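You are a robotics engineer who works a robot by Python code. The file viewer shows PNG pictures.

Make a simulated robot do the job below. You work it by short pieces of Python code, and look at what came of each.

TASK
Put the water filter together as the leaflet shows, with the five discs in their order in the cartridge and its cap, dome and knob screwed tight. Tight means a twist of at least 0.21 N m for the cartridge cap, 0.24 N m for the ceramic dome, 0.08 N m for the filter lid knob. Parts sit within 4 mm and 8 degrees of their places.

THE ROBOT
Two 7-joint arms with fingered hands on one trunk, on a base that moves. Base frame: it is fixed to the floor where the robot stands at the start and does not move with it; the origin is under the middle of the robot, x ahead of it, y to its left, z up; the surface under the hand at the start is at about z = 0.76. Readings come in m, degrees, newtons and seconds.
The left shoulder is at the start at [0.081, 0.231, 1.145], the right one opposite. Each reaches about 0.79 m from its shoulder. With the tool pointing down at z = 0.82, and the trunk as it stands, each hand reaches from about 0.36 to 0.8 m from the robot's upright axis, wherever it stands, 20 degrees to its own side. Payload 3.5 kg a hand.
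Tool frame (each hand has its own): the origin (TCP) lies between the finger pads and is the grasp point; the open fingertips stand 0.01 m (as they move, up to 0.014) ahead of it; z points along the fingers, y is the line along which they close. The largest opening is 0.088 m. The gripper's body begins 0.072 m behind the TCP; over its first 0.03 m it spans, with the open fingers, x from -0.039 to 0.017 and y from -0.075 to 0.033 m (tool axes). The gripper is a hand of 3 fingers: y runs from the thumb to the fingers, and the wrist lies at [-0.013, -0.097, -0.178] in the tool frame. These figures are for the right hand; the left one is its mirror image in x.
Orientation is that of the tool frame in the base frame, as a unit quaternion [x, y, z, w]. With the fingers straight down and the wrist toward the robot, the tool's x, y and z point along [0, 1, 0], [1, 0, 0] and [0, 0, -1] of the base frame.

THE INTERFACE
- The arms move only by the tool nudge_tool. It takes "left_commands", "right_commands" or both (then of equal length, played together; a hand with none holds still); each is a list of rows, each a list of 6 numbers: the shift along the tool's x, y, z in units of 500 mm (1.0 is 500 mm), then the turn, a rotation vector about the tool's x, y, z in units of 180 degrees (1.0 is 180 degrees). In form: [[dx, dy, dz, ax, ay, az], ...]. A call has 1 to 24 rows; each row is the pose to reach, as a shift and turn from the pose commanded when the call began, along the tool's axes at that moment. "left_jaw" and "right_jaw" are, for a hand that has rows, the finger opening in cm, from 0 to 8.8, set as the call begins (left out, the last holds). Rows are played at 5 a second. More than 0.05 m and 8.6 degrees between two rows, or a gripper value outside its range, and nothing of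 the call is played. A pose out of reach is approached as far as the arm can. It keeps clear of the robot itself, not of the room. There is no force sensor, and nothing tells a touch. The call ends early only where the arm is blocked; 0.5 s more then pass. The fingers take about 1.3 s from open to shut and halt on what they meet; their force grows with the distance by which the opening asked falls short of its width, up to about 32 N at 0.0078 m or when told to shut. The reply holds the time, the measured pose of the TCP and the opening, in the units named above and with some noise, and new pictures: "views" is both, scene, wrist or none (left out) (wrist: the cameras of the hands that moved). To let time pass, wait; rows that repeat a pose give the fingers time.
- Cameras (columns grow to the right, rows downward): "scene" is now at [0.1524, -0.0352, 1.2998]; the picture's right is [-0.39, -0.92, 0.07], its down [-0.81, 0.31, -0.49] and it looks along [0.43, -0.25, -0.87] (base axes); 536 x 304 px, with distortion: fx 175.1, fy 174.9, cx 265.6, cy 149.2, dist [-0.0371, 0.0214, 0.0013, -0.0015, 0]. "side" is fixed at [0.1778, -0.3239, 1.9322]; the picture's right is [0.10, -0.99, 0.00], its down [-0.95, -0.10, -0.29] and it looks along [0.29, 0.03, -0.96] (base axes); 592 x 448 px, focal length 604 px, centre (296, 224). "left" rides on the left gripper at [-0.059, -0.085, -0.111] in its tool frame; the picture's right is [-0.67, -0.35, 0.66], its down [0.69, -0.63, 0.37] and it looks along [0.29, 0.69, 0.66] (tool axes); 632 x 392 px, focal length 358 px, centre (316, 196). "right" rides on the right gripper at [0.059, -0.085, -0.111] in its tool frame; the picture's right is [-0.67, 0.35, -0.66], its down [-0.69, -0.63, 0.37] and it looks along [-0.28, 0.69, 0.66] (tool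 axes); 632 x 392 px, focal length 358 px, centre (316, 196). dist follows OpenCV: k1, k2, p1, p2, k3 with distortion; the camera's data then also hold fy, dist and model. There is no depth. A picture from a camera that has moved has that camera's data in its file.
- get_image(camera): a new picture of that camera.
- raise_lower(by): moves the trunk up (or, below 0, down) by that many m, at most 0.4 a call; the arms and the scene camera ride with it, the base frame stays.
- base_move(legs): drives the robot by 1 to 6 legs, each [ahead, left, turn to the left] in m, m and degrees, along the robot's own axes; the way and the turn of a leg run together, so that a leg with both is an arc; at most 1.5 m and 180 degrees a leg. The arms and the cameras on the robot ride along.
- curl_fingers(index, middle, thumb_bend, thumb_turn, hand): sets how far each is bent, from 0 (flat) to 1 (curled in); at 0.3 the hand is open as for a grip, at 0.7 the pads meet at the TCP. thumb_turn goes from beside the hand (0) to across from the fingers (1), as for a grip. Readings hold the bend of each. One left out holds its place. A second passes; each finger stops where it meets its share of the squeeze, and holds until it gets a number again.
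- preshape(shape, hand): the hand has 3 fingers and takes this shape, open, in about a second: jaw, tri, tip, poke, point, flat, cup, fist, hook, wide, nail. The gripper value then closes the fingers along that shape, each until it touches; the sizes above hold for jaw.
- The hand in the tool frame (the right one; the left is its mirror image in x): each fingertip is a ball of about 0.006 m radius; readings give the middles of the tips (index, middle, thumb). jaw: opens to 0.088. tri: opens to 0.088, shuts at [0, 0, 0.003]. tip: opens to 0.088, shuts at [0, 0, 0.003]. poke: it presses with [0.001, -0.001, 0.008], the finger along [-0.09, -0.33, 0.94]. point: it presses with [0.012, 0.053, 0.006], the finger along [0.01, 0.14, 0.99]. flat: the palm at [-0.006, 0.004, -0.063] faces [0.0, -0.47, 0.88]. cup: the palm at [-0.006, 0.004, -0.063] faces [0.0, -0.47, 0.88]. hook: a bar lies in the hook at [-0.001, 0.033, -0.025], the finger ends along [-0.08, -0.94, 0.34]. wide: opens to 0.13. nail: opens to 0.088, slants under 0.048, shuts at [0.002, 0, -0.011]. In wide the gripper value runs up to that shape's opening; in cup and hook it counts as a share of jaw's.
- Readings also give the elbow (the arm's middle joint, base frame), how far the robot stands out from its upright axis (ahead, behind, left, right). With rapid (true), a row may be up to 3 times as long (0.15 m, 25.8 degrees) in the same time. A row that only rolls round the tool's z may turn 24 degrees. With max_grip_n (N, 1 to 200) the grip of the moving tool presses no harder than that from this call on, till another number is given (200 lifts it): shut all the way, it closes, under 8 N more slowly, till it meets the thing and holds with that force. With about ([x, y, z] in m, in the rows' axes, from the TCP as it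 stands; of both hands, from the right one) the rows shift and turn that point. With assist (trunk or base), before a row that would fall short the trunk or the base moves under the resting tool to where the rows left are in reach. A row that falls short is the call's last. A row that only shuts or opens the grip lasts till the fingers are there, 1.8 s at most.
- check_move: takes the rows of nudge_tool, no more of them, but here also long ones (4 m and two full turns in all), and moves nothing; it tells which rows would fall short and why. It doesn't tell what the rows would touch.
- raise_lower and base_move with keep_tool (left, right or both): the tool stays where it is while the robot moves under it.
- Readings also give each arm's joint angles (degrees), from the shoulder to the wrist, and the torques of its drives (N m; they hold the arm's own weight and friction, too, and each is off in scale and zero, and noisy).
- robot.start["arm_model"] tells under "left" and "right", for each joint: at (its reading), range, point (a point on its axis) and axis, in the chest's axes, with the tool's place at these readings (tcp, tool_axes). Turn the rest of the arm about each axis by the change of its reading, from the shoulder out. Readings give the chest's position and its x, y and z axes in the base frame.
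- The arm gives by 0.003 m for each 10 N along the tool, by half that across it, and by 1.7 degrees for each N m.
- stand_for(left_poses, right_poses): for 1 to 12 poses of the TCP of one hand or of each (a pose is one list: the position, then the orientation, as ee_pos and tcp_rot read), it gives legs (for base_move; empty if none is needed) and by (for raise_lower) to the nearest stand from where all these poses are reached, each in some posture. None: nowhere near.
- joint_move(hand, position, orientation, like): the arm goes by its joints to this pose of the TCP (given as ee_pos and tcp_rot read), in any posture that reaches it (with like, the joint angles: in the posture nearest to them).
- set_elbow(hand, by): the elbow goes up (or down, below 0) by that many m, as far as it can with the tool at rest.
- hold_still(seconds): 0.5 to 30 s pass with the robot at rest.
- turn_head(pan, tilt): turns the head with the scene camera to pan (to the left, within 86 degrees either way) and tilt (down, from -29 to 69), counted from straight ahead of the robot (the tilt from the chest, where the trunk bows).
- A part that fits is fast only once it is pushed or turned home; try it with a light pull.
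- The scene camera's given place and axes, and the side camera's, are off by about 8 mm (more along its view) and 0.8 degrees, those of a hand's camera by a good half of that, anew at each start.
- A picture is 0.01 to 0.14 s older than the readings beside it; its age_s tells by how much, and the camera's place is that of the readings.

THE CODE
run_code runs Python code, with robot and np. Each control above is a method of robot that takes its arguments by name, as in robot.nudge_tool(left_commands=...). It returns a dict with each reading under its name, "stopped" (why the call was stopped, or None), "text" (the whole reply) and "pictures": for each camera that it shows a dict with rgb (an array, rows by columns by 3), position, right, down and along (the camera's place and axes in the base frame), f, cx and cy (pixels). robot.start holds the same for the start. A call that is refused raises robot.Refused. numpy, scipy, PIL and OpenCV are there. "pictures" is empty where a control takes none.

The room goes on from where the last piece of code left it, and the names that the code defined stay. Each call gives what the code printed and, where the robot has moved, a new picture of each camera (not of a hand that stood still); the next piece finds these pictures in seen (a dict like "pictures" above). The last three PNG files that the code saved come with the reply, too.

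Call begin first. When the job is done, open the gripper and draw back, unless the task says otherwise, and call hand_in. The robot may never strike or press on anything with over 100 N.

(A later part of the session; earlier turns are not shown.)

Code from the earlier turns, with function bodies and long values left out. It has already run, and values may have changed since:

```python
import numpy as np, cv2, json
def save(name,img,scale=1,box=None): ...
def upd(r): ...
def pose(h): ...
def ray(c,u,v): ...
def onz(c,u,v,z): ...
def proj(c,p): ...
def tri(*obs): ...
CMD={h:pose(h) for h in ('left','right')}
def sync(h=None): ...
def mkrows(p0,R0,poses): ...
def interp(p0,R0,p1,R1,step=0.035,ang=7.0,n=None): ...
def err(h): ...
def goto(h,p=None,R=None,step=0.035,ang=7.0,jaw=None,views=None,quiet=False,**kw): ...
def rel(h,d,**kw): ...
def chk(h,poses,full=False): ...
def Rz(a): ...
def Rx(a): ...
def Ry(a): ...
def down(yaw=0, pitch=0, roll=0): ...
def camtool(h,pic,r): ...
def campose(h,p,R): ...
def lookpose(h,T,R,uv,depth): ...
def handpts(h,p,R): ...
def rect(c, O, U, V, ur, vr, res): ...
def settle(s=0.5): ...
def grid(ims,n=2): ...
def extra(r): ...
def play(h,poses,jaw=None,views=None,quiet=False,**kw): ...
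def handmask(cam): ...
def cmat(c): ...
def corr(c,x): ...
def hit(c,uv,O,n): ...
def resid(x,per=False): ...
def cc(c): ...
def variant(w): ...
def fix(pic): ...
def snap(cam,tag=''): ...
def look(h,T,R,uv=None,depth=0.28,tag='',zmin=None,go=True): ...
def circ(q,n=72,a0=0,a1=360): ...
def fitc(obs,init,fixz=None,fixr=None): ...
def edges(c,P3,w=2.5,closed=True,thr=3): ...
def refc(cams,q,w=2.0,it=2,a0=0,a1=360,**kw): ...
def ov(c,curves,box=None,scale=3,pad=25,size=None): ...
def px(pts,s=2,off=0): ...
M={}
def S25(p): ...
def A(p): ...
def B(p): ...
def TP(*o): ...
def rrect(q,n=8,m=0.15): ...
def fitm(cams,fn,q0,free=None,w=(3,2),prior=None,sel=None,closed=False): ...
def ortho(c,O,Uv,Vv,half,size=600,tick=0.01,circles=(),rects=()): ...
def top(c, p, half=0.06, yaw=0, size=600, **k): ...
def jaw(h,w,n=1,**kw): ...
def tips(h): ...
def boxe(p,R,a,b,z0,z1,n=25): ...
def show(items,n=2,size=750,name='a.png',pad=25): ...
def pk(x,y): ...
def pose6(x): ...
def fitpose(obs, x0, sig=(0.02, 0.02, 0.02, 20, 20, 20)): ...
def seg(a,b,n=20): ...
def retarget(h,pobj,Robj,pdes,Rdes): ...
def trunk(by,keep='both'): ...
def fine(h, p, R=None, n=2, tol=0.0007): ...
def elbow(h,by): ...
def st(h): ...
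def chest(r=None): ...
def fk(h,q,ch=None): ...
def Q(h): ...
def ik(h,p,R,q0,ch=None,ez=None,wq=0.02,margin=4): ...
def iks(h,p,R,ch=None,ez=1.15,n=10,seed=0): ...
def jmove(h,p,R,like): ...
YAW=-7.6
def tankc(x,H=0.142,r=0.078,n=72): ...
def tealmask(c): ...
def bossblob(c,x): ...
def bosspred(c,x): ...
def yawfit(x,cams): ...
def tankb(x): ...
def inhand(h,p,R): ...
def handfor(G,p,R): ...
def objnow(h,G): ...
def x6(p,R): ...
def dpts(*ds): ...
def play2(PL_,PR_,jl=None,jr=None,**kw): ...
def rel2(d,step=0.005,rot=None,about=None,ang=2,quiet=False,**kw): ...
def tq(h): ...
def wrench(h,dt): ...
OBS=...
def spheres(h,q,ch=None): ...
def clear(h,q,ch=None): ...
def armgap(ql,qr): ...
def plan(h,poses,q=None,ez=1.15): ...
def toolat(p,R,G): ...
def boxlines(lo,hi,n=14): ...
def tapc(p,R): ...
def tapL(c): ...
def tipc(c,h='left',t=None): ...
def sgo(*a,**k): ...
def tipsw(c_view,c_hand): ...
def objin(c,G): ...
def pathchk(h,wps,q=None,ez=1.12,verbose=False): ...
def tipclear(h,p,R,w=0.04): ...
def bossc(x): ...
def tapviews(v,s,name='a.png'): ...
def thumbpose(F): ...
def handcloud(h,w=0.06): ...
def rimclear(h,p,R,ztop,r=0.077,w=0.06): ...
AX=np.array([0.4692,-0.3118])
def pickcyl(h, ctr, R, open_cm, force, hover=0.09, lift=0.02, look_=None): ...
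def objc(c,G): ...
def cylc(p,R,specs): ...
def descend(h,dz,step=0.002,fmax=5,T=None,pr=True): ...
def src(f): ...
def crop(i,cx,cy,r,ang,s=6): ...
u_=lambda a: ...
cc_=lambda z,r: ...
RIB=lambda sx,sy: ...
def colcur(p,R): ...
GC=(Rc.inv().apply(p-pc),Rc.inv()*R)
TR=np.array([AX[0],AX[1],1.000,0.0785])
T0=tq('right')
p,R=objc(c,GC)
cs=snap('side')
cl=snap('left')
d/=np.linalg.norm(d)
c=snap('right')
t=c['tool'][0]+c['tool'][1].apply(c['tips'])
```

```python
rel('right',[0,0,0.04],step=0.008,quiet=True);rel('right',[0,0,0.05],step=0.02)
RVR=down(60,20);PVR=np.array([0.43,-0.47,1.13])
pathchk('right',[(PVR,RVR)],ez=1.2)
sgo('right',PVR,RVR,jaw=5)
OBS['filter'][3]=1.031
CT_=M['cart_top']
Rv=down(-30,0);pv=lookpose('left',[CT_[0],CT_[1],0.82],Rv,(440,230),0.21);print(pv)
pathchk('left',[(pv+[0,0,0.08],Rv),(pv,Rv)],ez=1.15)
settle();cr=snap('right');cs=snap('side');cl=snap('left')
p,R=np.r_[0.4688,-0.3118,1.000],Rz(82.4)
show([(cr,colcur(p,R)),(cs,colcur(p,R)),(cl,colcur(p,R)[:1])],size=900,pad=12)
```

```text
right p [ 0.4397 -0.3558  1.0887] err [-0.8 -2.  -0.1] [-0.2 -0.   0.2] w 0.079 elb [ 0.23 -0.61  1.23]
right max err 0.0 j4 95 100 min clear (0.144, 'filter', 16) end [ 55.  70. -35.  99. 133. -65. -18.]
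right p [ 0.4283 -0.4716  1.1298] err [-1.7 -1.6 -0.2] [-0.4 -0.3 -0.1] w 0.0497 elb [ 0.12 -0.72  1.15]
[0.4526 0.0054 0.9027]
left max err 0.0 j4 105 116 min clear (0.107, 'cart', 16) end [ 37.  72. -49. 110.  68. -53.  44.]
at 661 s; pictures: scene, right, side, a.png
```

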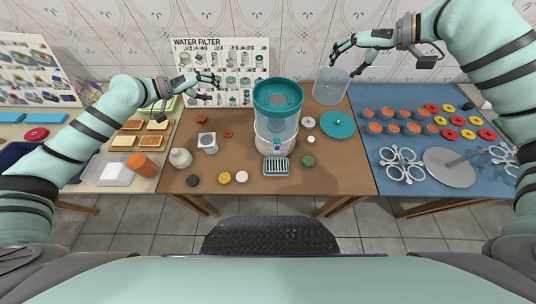

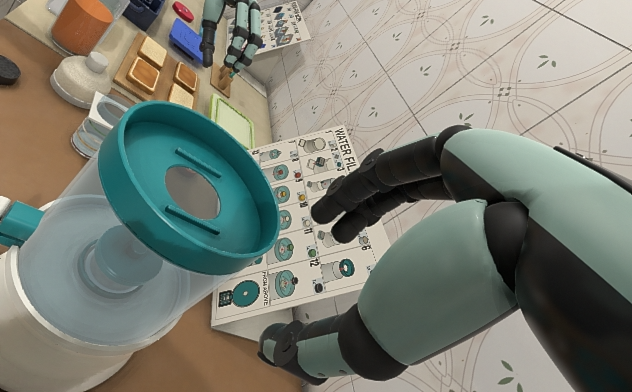

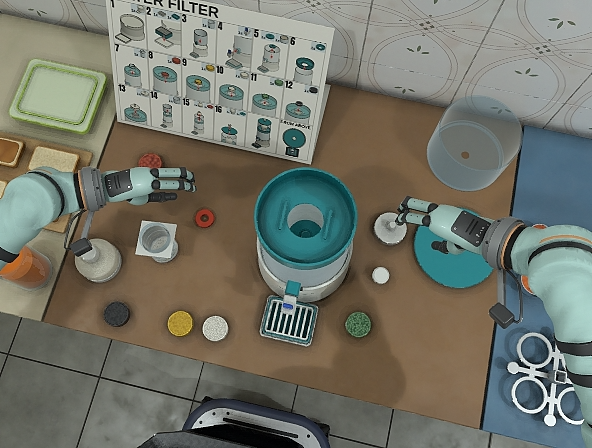

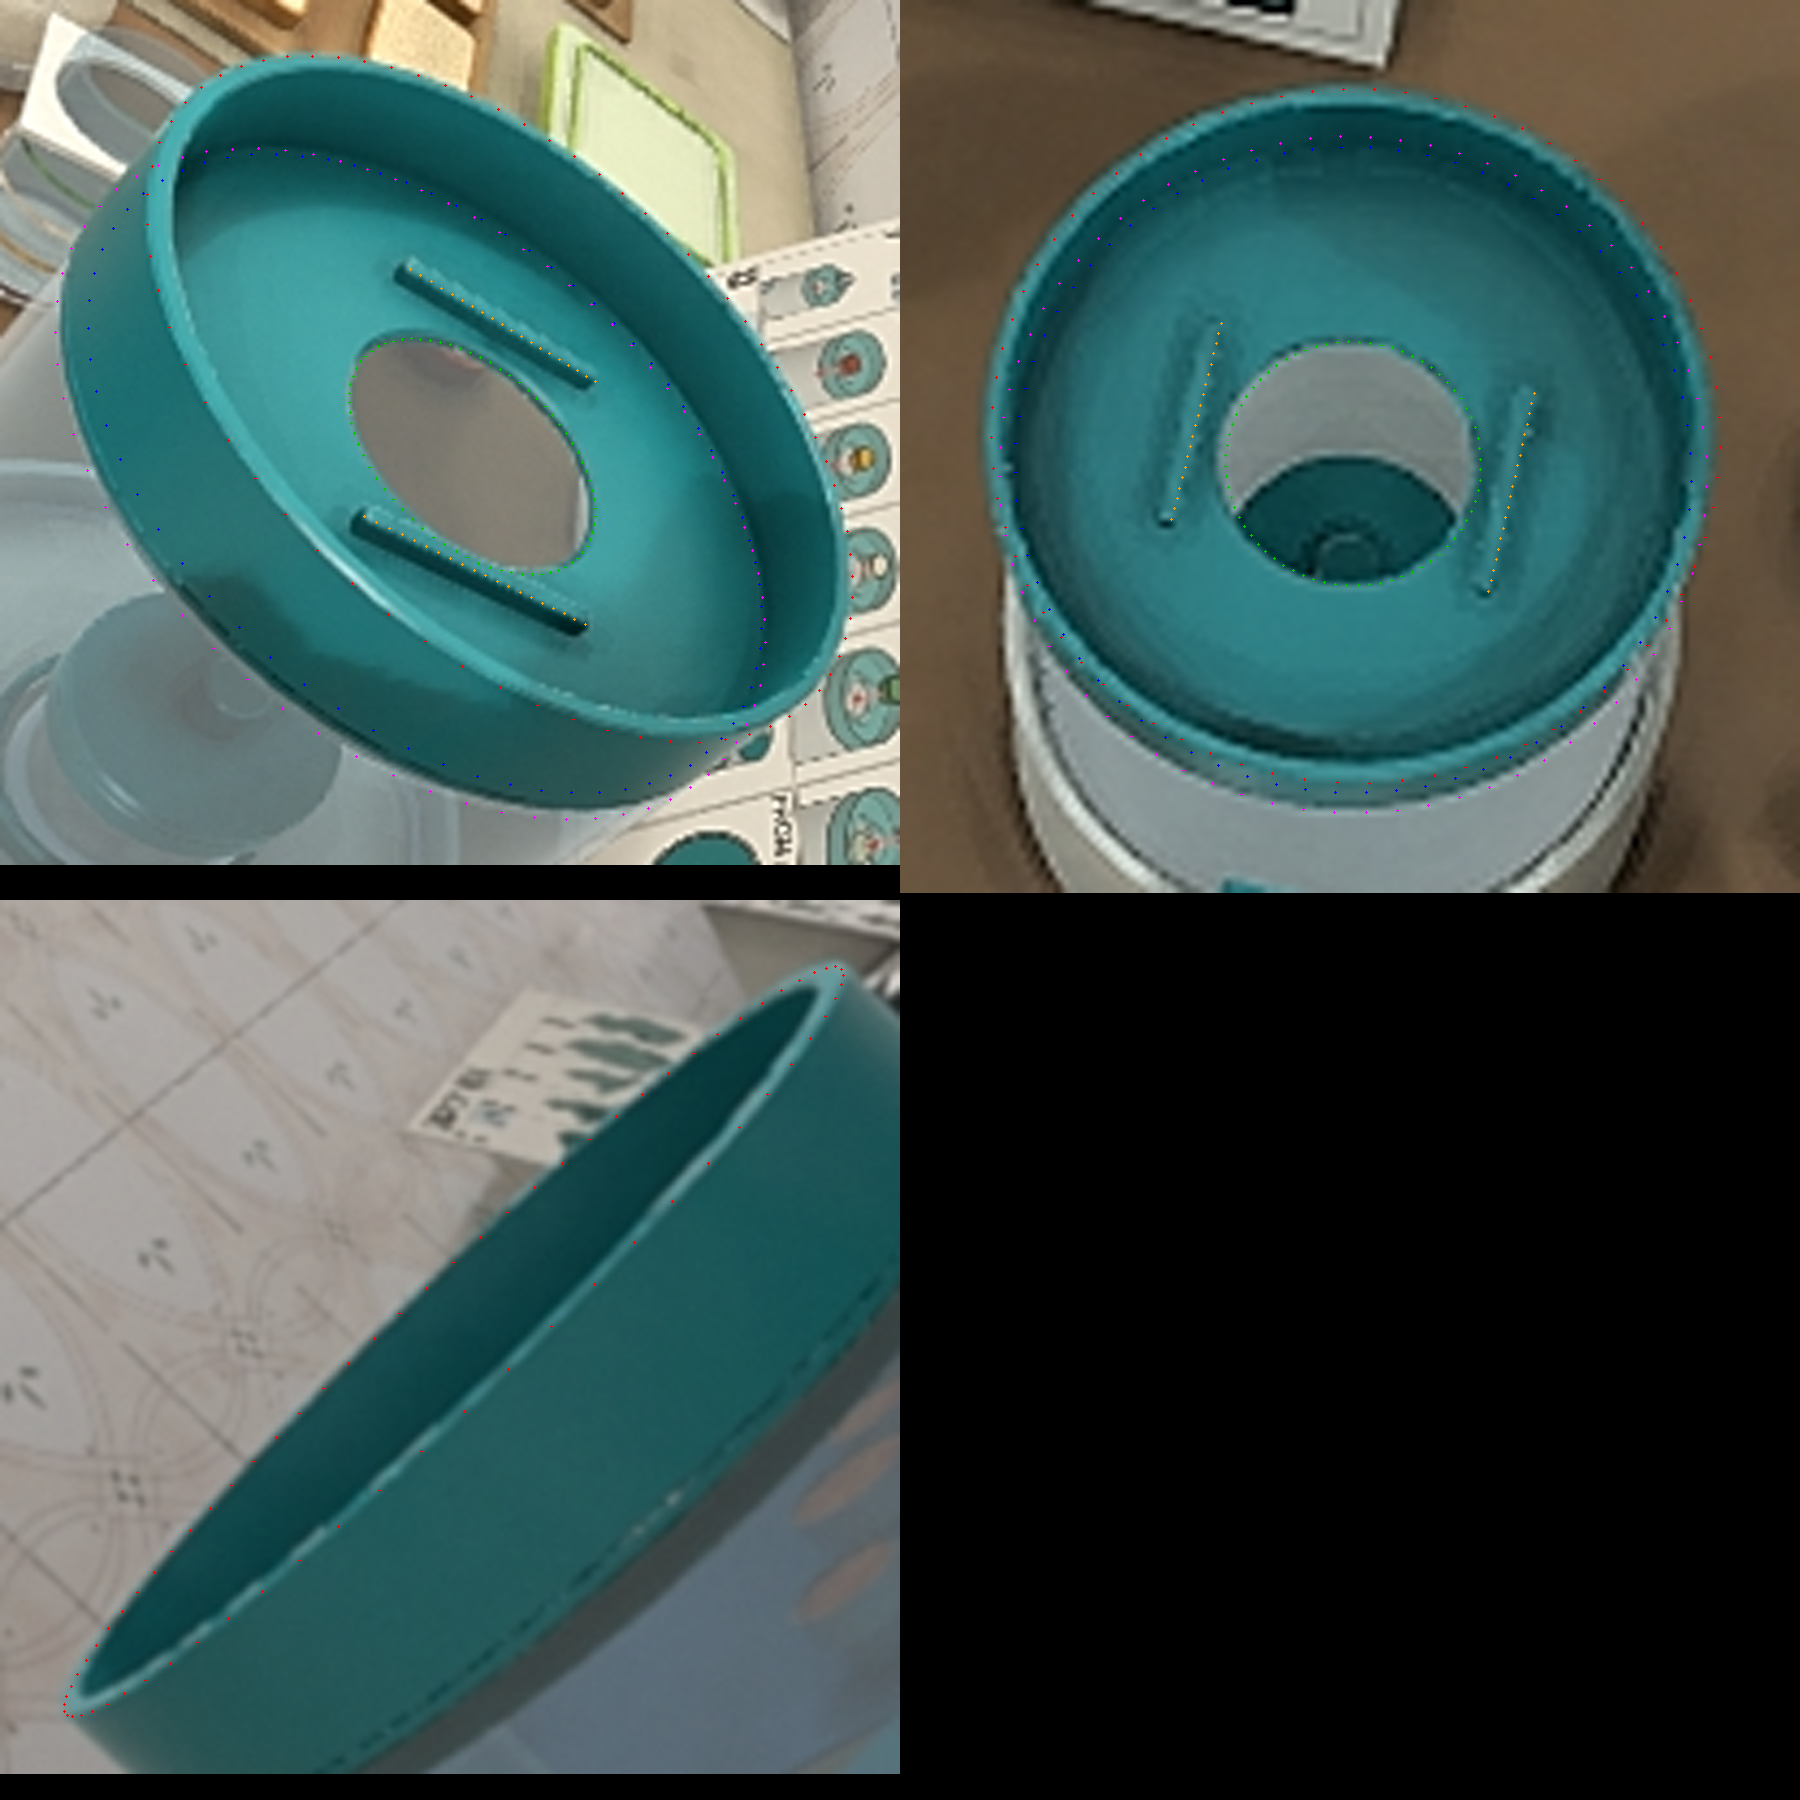

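```python
COLP=np.array([0.4688,-0.3109,1.0005]);cs_col=cs
sgo('left',pv+[0,0,0.09],Rv);sgo('left',pv+[0,0,0.01],Rv);settle();c1=snap('left');print(Q('left'),c1['position'])
Rv2=down(-70,25);pv2=lookpose('left',[CT_[0],CT_[1],0.81],Rv2,(450,230),0.22);print(pv2,tipclear('left',pv2,Rv2));pathchk('left',[(pv2,Rv2)],ez=1.15)
Rv3=down(-10,25);pv3=lookpose('left',[CT_[0],CT_[1],0.81],Rv3,(450,200),0.22);print(pv3,tipclear('left',pv3,Rv3));pathchk('left',[(pv3,Rv3)],ez=1.15)
cur=[circ([CT_[0],CT_[1],0.85,0.029]),circ([CT_[0],CT_[1],0.76,0.028])]
show([(c1,cur)],n=1,size=1000,pad=45)
```

```text
left p [0.4521 0.0064 0.9942] err [-0.5  1.   1.5] [ 0.2 -0.3  0. ] w 0.032 elb [0.18 0.27 1.23]
left p [0.4543 0.006  0.913 ] err [1.7 0.6 0.3] [ 0.2 -0.3  0. ] w 0.032 elb [0.19 0.27 1.18]
[ 45.7  77.5 -60.5 112.7  66.4 -47.   48.1] [ 0.3431 -0.0069  1.0265]
[0.469  0.0377 0.8855] (0.023, 'dome')
left max err 0.0 j4 79 107 min clear (0.017, 'orange', 14) end [ 31.  68. -46.  79. 160. -53. -79.]
[0.3935 0.0253 0.8745] (0.025, 'dome')
left max err 0.0 j4 119 127 min clear (0.086, 'dome', 16) end [ 19.  76. -60. 127.  -8. -60. 117.]
at 666 s; pictures: scene, left, side, a.png
```

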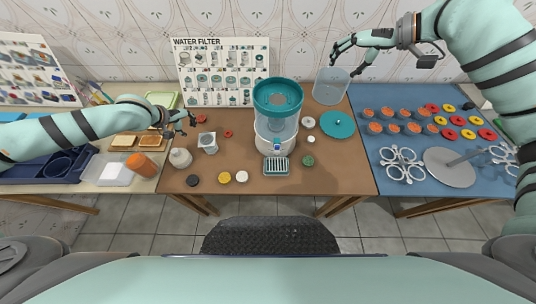

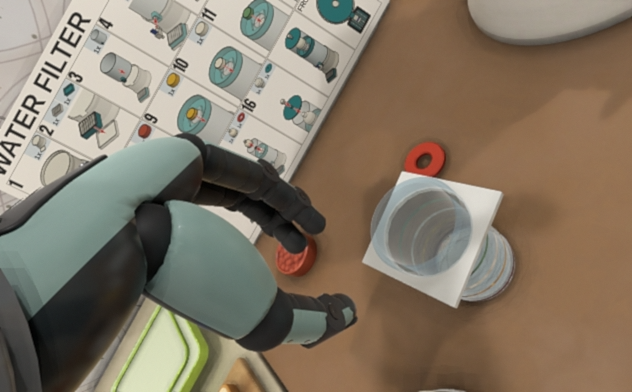

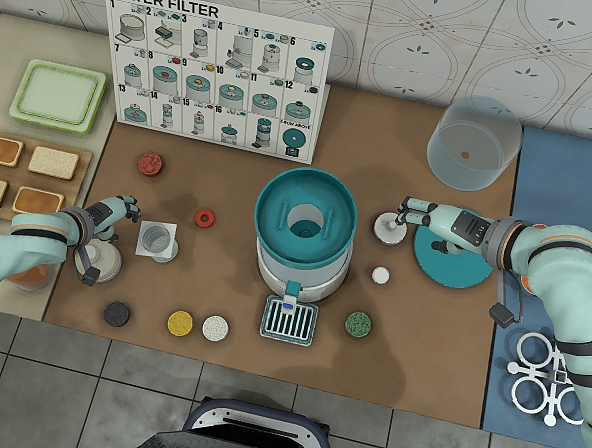

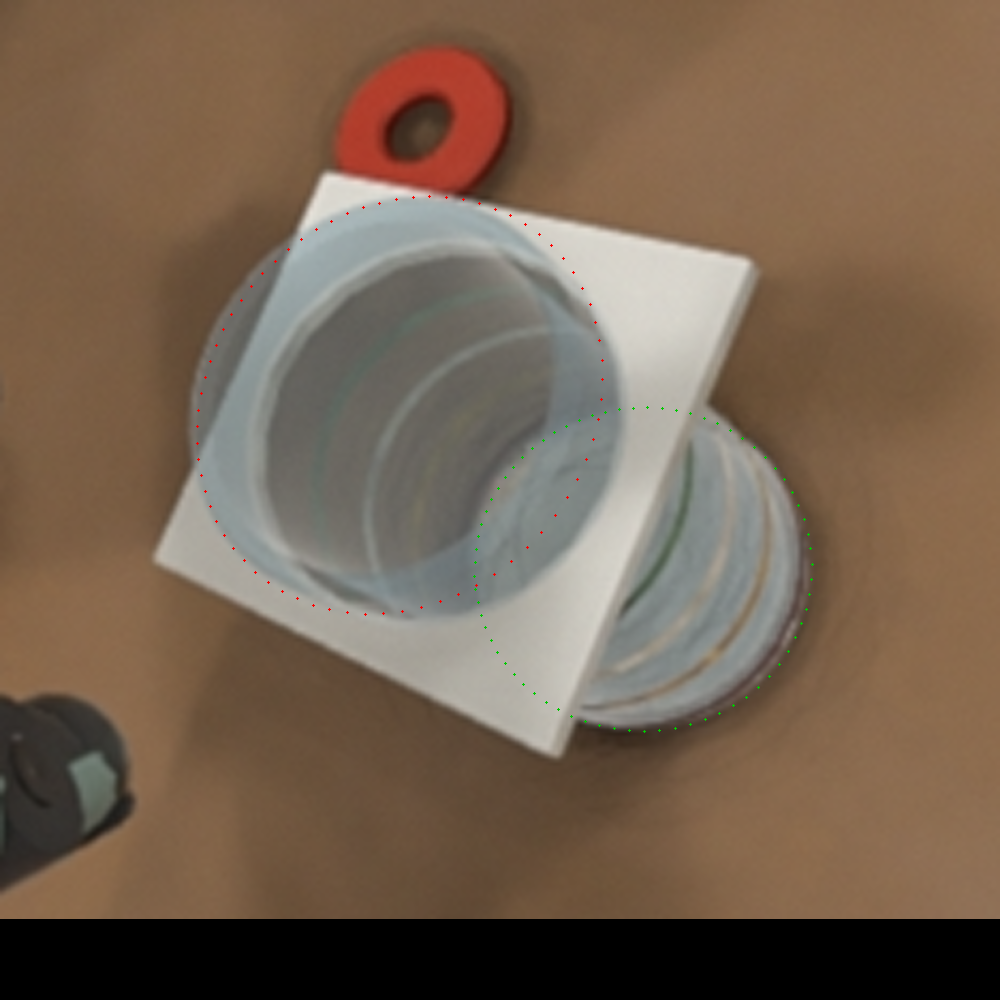

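```python
Rv3=down(-25,25);pv3=lookpose('left',[CT_[0],CT_[1],0.81],Rv3,(450,200),0.23);print(pv3,tipclear('left',pv3,Rv3));pathchk('left',[(pv3+[0,0,0.01],Rv3)],ez=1.15)
sgo('left',pv3+[0,0,0.01],Rv3);settle();c2=snap('left');print(Q('left'),c2['position']);cs=snap('side')
show([(c1,cur,None,'no'),(c2,cur,None,'no'),(cs,cur,None,'no')],n=2,size=900,pad=35)
```

```text
[0.4033 0.0429 0.8804] (0.017, 'dome')
left max err 0.0 j4 117 121 min clear (0.074, 'orange', 13) end [  1.  76. -33. 121.  -3. -26.  83.]
left p [0.4027 0.0432 0.8915] err [-0.6  0.3  1.1] [ 0.1 -0.5 -0.2] w 0.032 elb [0.06 0.3  1.12]
[ -2.5  73.2 -27.2 120.8   3.2 -24.5  73.7] [0.2577 0.0385 0.9562]
at 669 s; pictures: scene, left, side, a.png
```

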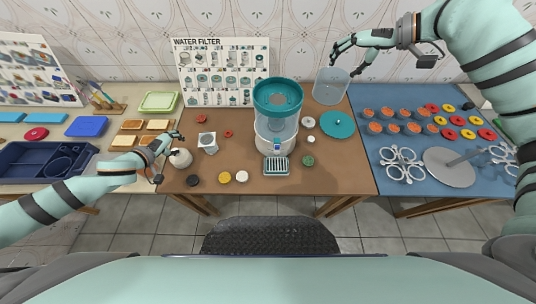

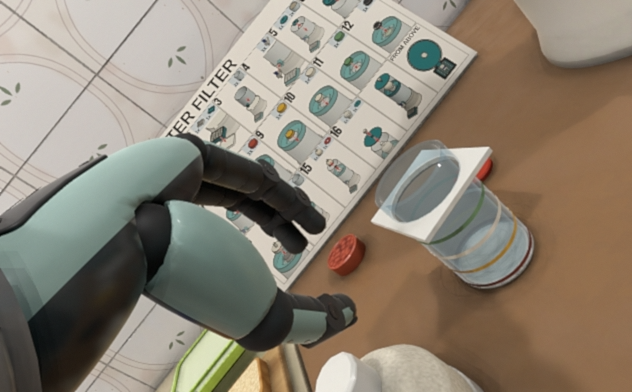

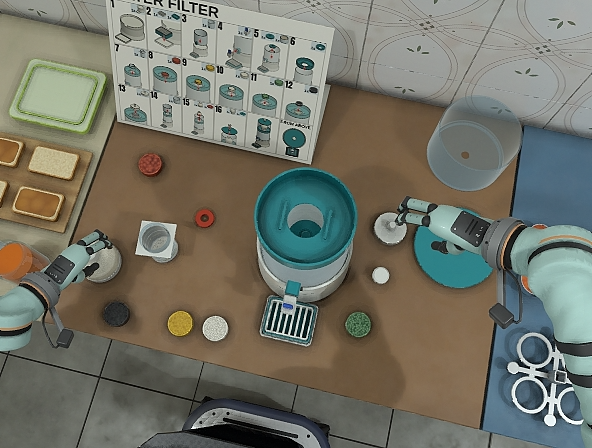

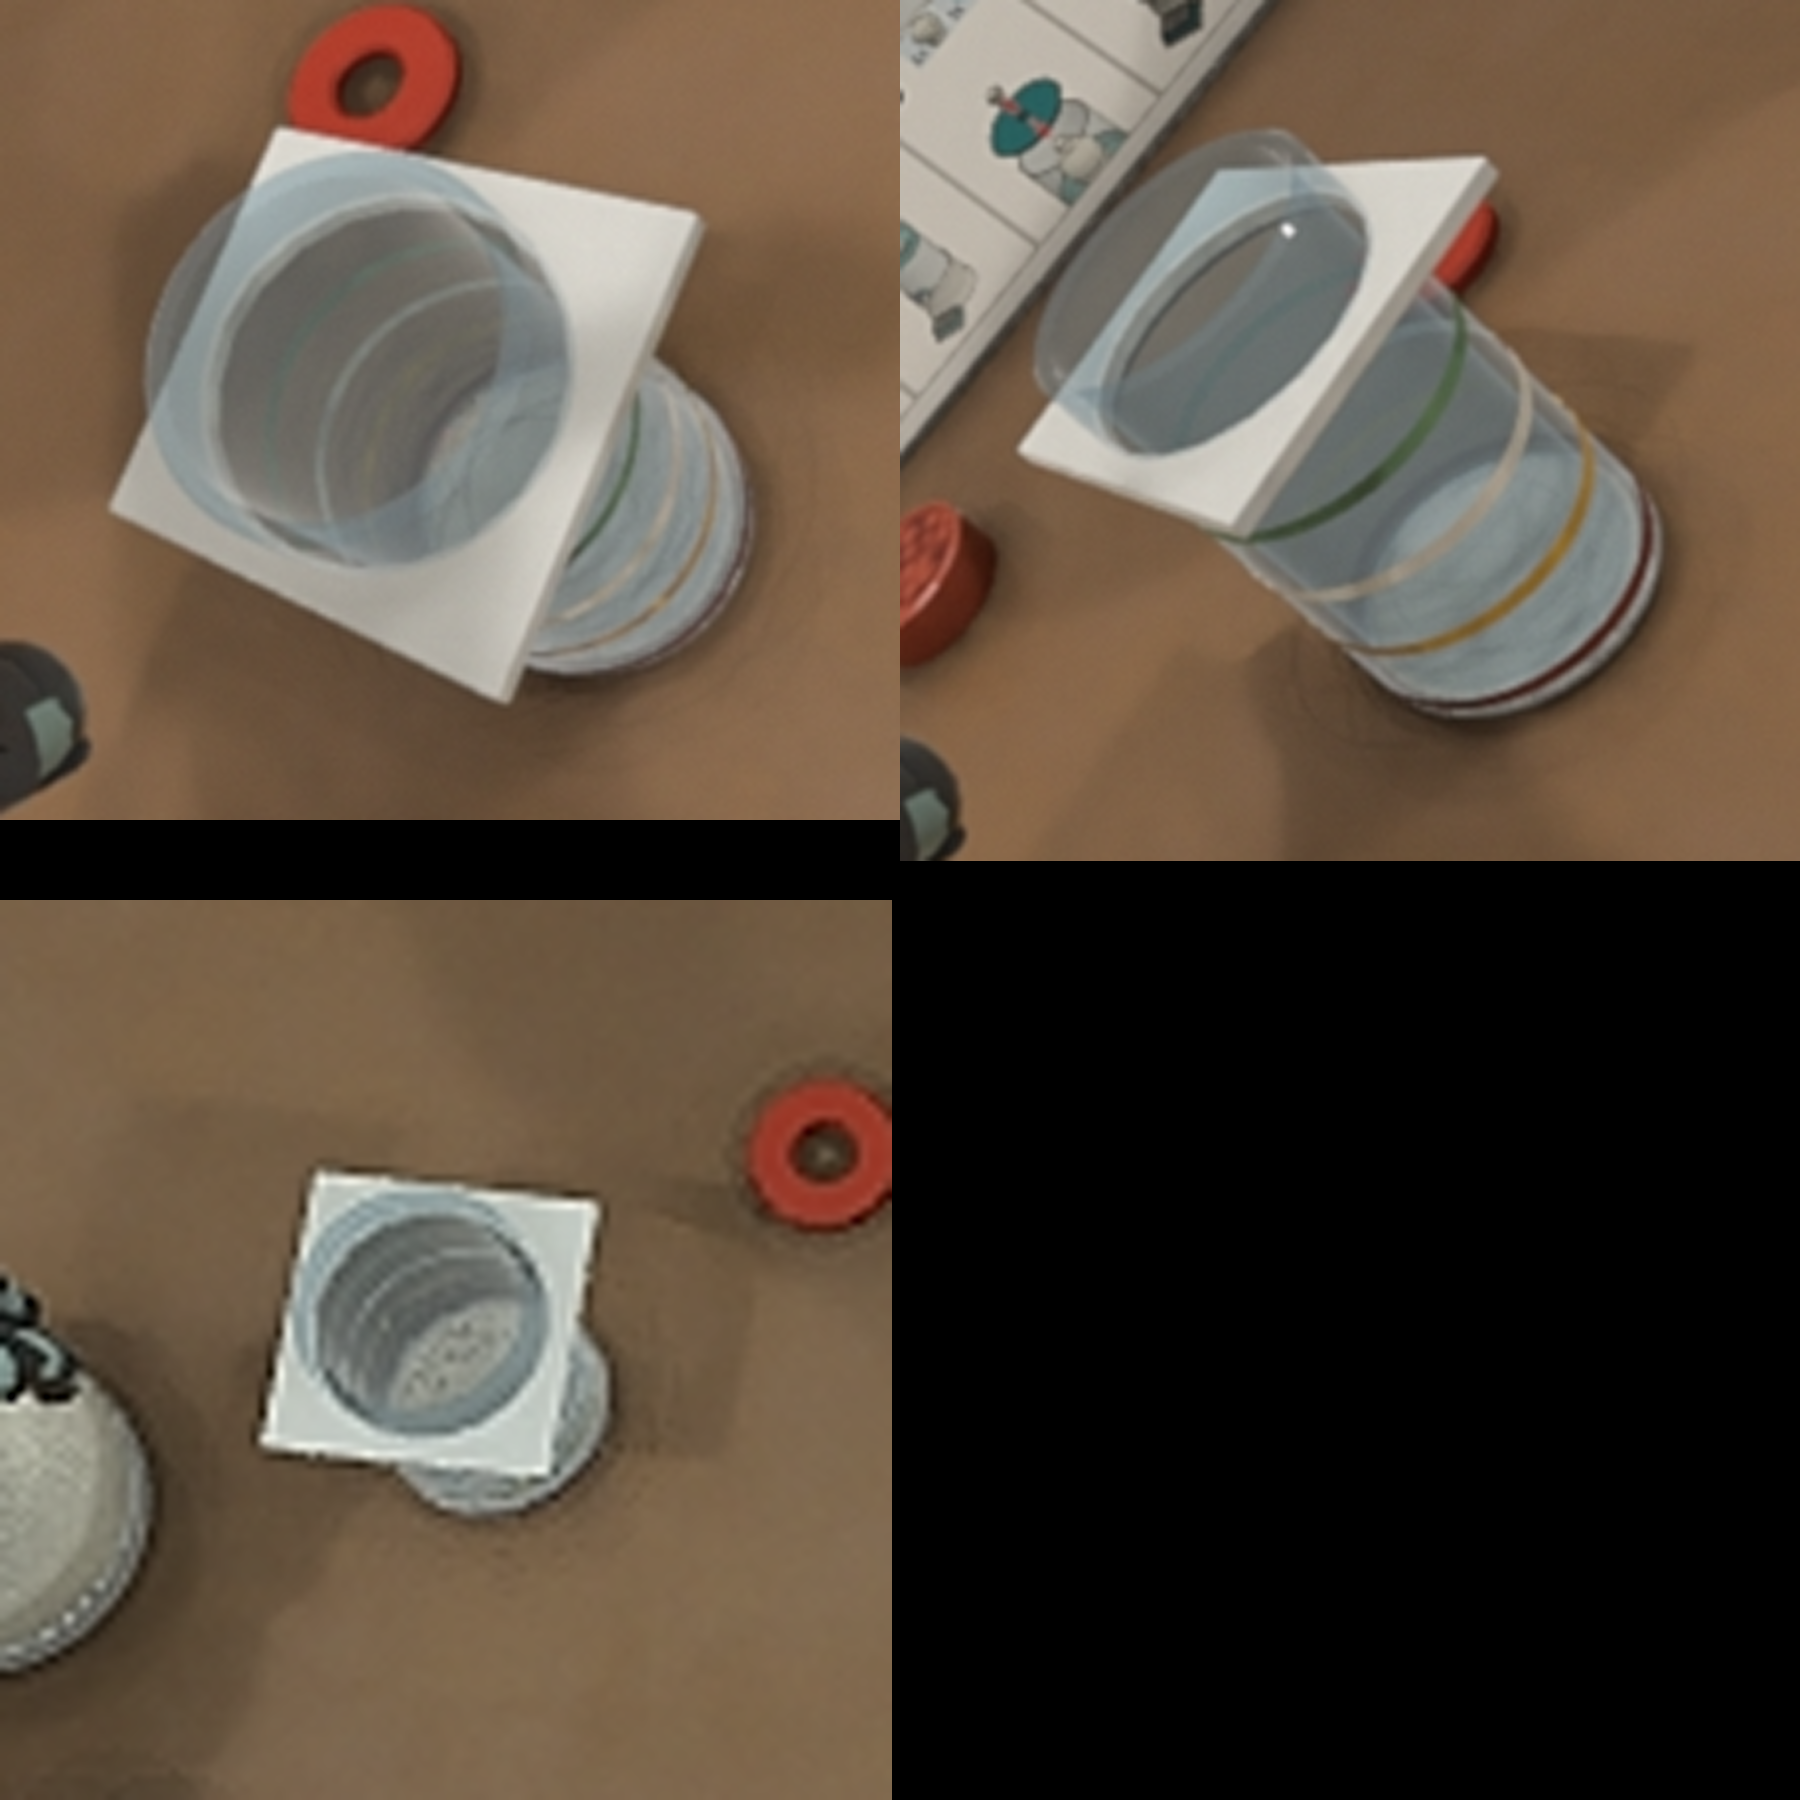

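```python
cor=[[(277,127),(1216,172),(598,1203)],[(696,214),(1484,157),(550,1470)],[(503,700),(1236,526),(262,1443)],[(109,508),(1018,449),(318,1170)]]
P4=[]
for k in cor:
    q,e=tri(*[pk(*d) for d in k]);P4.append(q);print(q,e)
P4=np.array(P4);print(P4.mean(0),[(round(np.linalg.norm(P4[i]-P4[i-1]),4),round(np.degrees(np.arctan2(*(P4[i]-P4[i-1])[1::-1])),1)) for i in range(4)])
print('flange bottom',tri(pk(706,222),pk(1498,175)))
m=P4.mean(0)
print('neck top',fitc(dpts((145,365),(175,260),(250,190),(370,152),(460,175),(165,470),(240,545),(1033,365),(1070,270),(1150,180),(1230,133),(1275,128)),np.array([m[0],m[1],0.85,0.028])))
print('neck base',fitc(dpts((572,350),(540,480),(460,545),(380,568),(1368,235),(1330,340),(1240,420),(1150,457)),np.array([m[0],m[1],m[2],0.028]),fixz=m[2]))
print('bottom',fitc(dpts((754,510),(720,610),(640,668),(580,675),(1662,540),(1630,635),(1560,693),(1470,718),(1400,700),(610,1400),(560,1490),(480,1513)),np.array([m[0],m[1],0.76,0.028])))
for nm,ds in dict(green=[(1463,340),(1420,430),(1340,505),(1250,540),(635,430),(600,522)],cream=[(1527,400),(1480,505),(1400,575),(1310,597),(677,450),(630,565)],yellow=[(1590,460),(1550,565),(1470,630),(1380,652),(712,500),(650,615)],red=[(1648,535),(1610,630),(1530,690),(1450,707)]).items():
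    print(nm,fitc(dpts(*ds),np.array([m[0],m[1],0.8,0.028]),fixr=0.0277))
```

```text
[ 0.4888 -0.0694  0.8389] [0.0004, 0.0003, 0.0002]
[ 0.4241 -0.0687  0.8382] [0.0009, 0.0008, 0.001]
[ 0.4241 -0.0028  0.8381] [0.0005, 0.0007, 0.001]
[ 0.49   -0.004   0.8388] [0.0005, 0.0004, 0.0004]
[ 0.4568 -0.0362  0.8385] [(np.float64(0.0654), np.float64(-91.1)), (np.float64(0.0647), np.float64(179.4)), (np.float64(0.0659), np.float64(90.0)), (np.float64(0.0659), np.float64(-1.0))]
flange bottom (array([ 0.423 , -0.0684,  0.8351]), [0.0002, 0.0002])
neck top (array([ 0.4548, -0.0352,  0.855 ,  0.0282]), 0.5412248404496386)
neck base (array([ 0.4553, -0.036 ,  0.8385,  0.0264]), 0.5964748242044786)
bottom (array([ 0.4567, -0.0363,  0.7615,  0.0281]), 0.26962627131940864)
green (array([ 0.4562, -0.0364,  0.8169,  0.0277]), 0.3733945958159054)
cream (array([ 0.4564, -0.0364,  0.7996,  0.0277]), 0.2847361381610085)
yellow (array([ 0.4008, -0.0282,  0.7932,  0.0277]), 7.99426577303252)
red (array([0.058 , 0.1137, 1.1484, 0.0277]), 0.20067399276869344)
at 669 s; pictures: none, as the robot has not moved
```

```python
KC=np.array([0.4564,-0.0362,0.8385]);KY=-0.6
sq=lambda z,a=0.03275:np.vstack([seg([a*s1,a*s2,z],[a*s3,a*s4,z],12) for s1,s2,s3,s4 in((1,1,1,-1),(1,-1,-1,-1),(-1,-1,-1,1),(-1,1,1,1))])
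def kcur(p,R): return [p+R.apply(sq(0))]+cylc(p,R,[(0.0155,0.0275),(-0.078,0.028),(-0.0216,0.0278),(-0.039,0.0278)])
Rk=down(-45,0);ctr=KC+[0,0,0.0085]
pk_,Rk_=handfor((Rk.inv().apply(KC-ctr),Rk.inv()*Rz(KY)),COLP+[0,0,0.006],Rz(YAW))
pathchk('left',[(ctr+[0,0,0.08],Rk),(ctr,Rk),(ctr+[0,0,0.30],Rk),(pk_+[0,0,0.13],Rk_),(pk_,Rk_)],ez=1.25)
rel('left',[0,0,0.05],quiet=True)
pg,c=pickcyl('left',ctr,Rk,7.2,10,hover=0.09);print(Q('left'),c['tips'])
t=c['tool'][0]+c['tool'][1].apply(c['tips'])-[0,0,0.03];print(t,np.hypot(*(t[:,:2]-KC[:2]).T))
show([(c,kcur(KC,Rz(KY)))],n=1,size=1000,pad=35)
```

```text
left max err 0.0 j4 88 120 min clear (0.036, 'filter', 16) end [ 91.  37. -84.  90.  87. -55.  50.]
left p [ 0.4572 -0.0352  0.9402] err [0.8 1.  0.4] [ 0.4 -0.3  0. ] w 0.0735 elb [0.21 0.25 1.21]
left p [ 0.4581 -0.0351  0.8817] err [1.7 1.1 1.9] [ 0.4 -0.3  0. ] w 0.0735 elb [0.22 0.24 1.17]
fine left [ 0.457  -0.036   0.8802] [0.6 0.2 0.4]
[ 53.3  70.7 -71.9 105.   72.7 -37.4  27.4] [[-0.0076, 0.0422, 0.004], [0.0066, 0.0429, 0.0043], [0.0012, -0.0429, 0.0032]]
[[ 0.4816 -0.0711  0.8462]
 [ 0.4921 -0.0616  0.8461]
 [ 0.4275 -0.0048  0.8469]] [0.0431 0.0438 0.0427]
at 676 s; pictures: scene, left, side, a.png
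```

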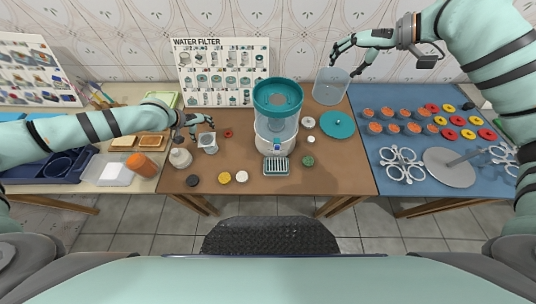

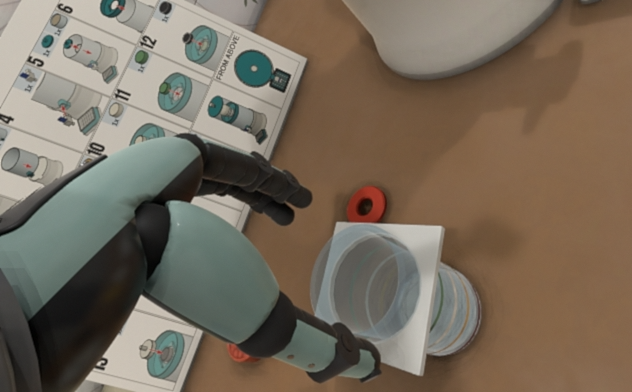

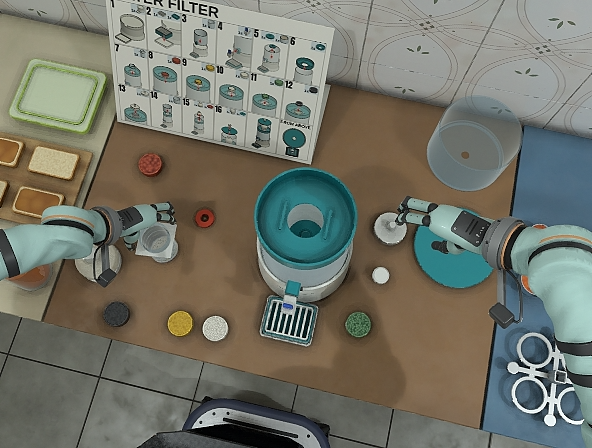

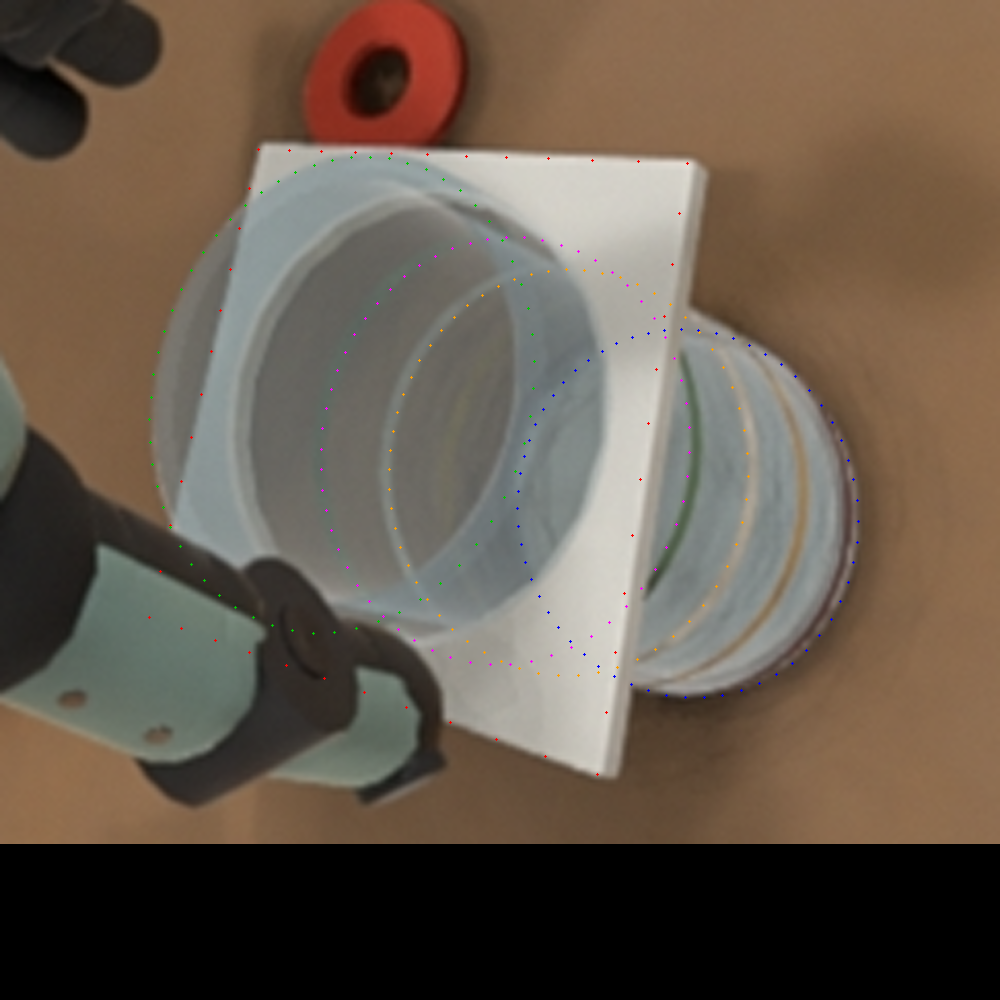

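```python
rel('left',[0,0,-0.029],step=0.008);settle()
jaw('left',6.0,n=2);jaw('left',0,max_grip_n=10);settle();st('left')
c=snap('left');print(c['tips'],c['tool'][0]);ca=c
pc,Rc=c['tool'];GK=(Rc.inv().apply(KC-pc),Rc.inv()*Rz(KY))
rel('left',[0,0,0.03],step=0.008);settle();c=snap('left');print(c['tips'])
show([(ca,kcur(KC,Rz(KY))),(c,kcur(*objc(c,GK)))],n=2,size=900,pad=25)
```

```text
left p [ 0.4558 -0.0345  0.8513] err [0.3 2.3 1.9] [ 0.4 -0.3  0. ] w 0.0735 elb [0.22 0.24 1.15]
left p [ 0.4559 -0.0344  0.8512] err [0.4 2.4 1.8] [ 0.4 -0.3  0. ] w 0.0501 elb [0.22 0.24 1.15]
[[-0.0072, 0.0298, 0.003], [0.0073, 0.0297, 0.0035], [-0.0001, -0.0319, 0.0033]] [ 0.4565 -0.0343  0.8507]
left p [ 0.4547 -0.0356  0.8814] err [-0.8  1.2  2. ] [ 0.4 -0.3  0. ] w 0.0503 elb [0.22 0.24 1.18]
[[-0.0083, 0.0306, 0.004], [0.0073, 0.0297, 0.0035], [-0.0008, -0.0321, 0.0038]]
at 683 s; pictures: scene, left, side, a.png
```

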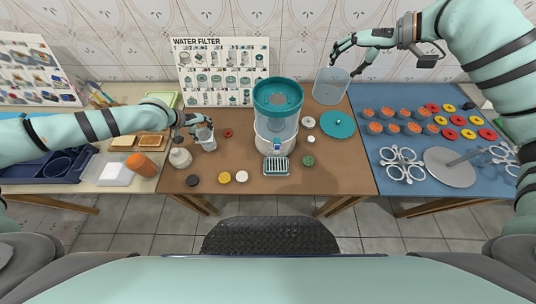

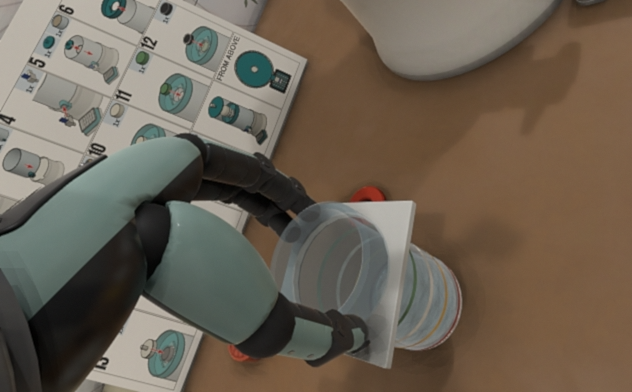

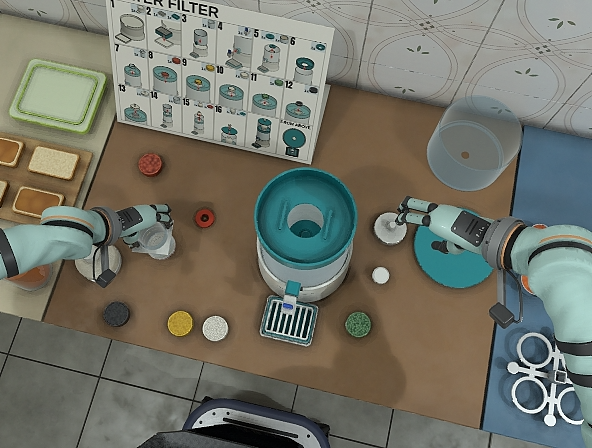

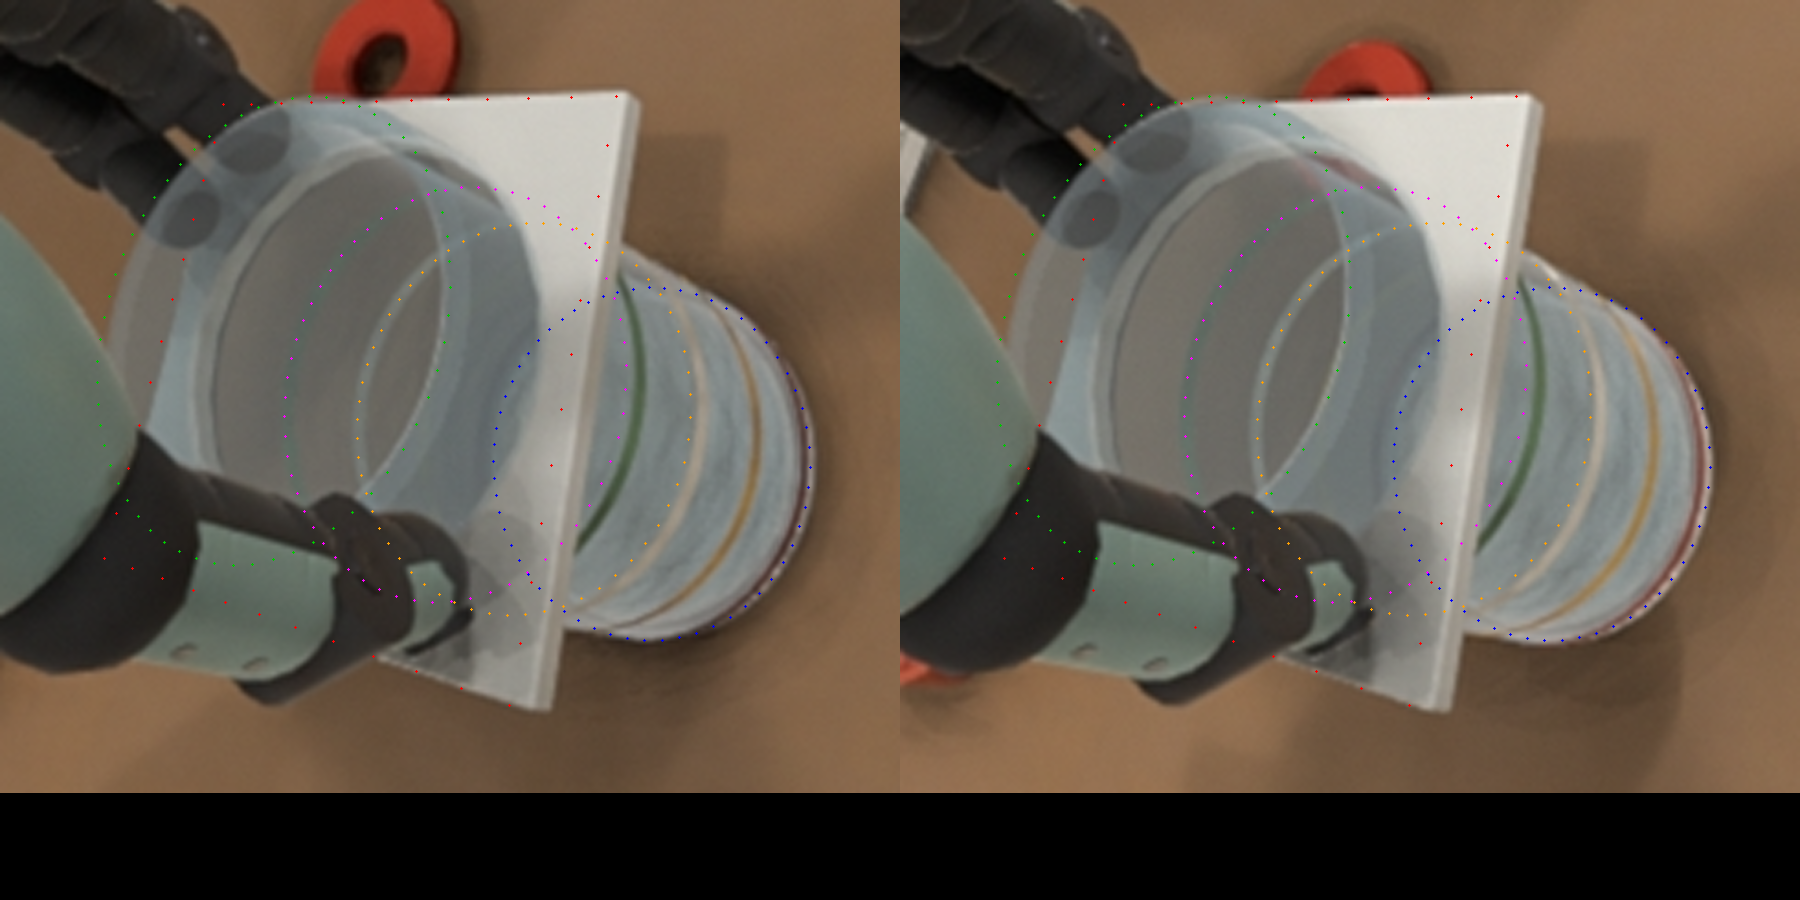

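```python
del OBS['cart']
sgo('left',np.r_[CMD['left'][0][:2],1.14],Rk,step=0.03)
ph,Rh=handfor(GK,np.r_[COLP[:2],1.13],Rz(YAW))
sgo('left',ph,Rh,step=0.025)
ph,Rh=handfor(GK,np.r_[COLP[:2],1.0035+0.078+0.012],Rz(YAW))
sgo('left',ph,Rh,step=0.01)
c=fine('left',ph);cr=snap('right');cs=snap('side');p,R=objc(c,GK);print(x6(p,R))
hole=[circ([COLP[0],COLP[1],1.0035,0.029])]
show([(c,kcur(p,R)+hole),(cr,kcur(p,R)+hole),(cs,kcur(p,R)+hole)],n=2,size=900,pad=20)
```

```text
left p [ 0.4543 -0.0352  1.1417] err [-1.2  1.6  1.7] [ 0.4 -0.3  0. ] w 0.0504 elb [0.2  0.25 1.3 ]
left p [ 0.4717 -0.3077  1.1428] err [2.6 1.3 0.6] [ 0.4 -0.6  0.3] w 0.05 elb [0.32 0.05 1.3 ]
left p [ 0.4696 -0.3078  1.1051] err [ 0.5  1.2 -0.6] [ 0.5 -0.6 -0.1] w 0.05 elb [0.33 0.05 1.28]
fine left [ 0.4691 -0.3094  1.1053] [ 0.  -0.3 -0.5]
[ 0.4689 -0.3112  1.093   0.4298 -0.4366 -7.8781]
at 693 s; pictures: scene, left, side, a.png
```

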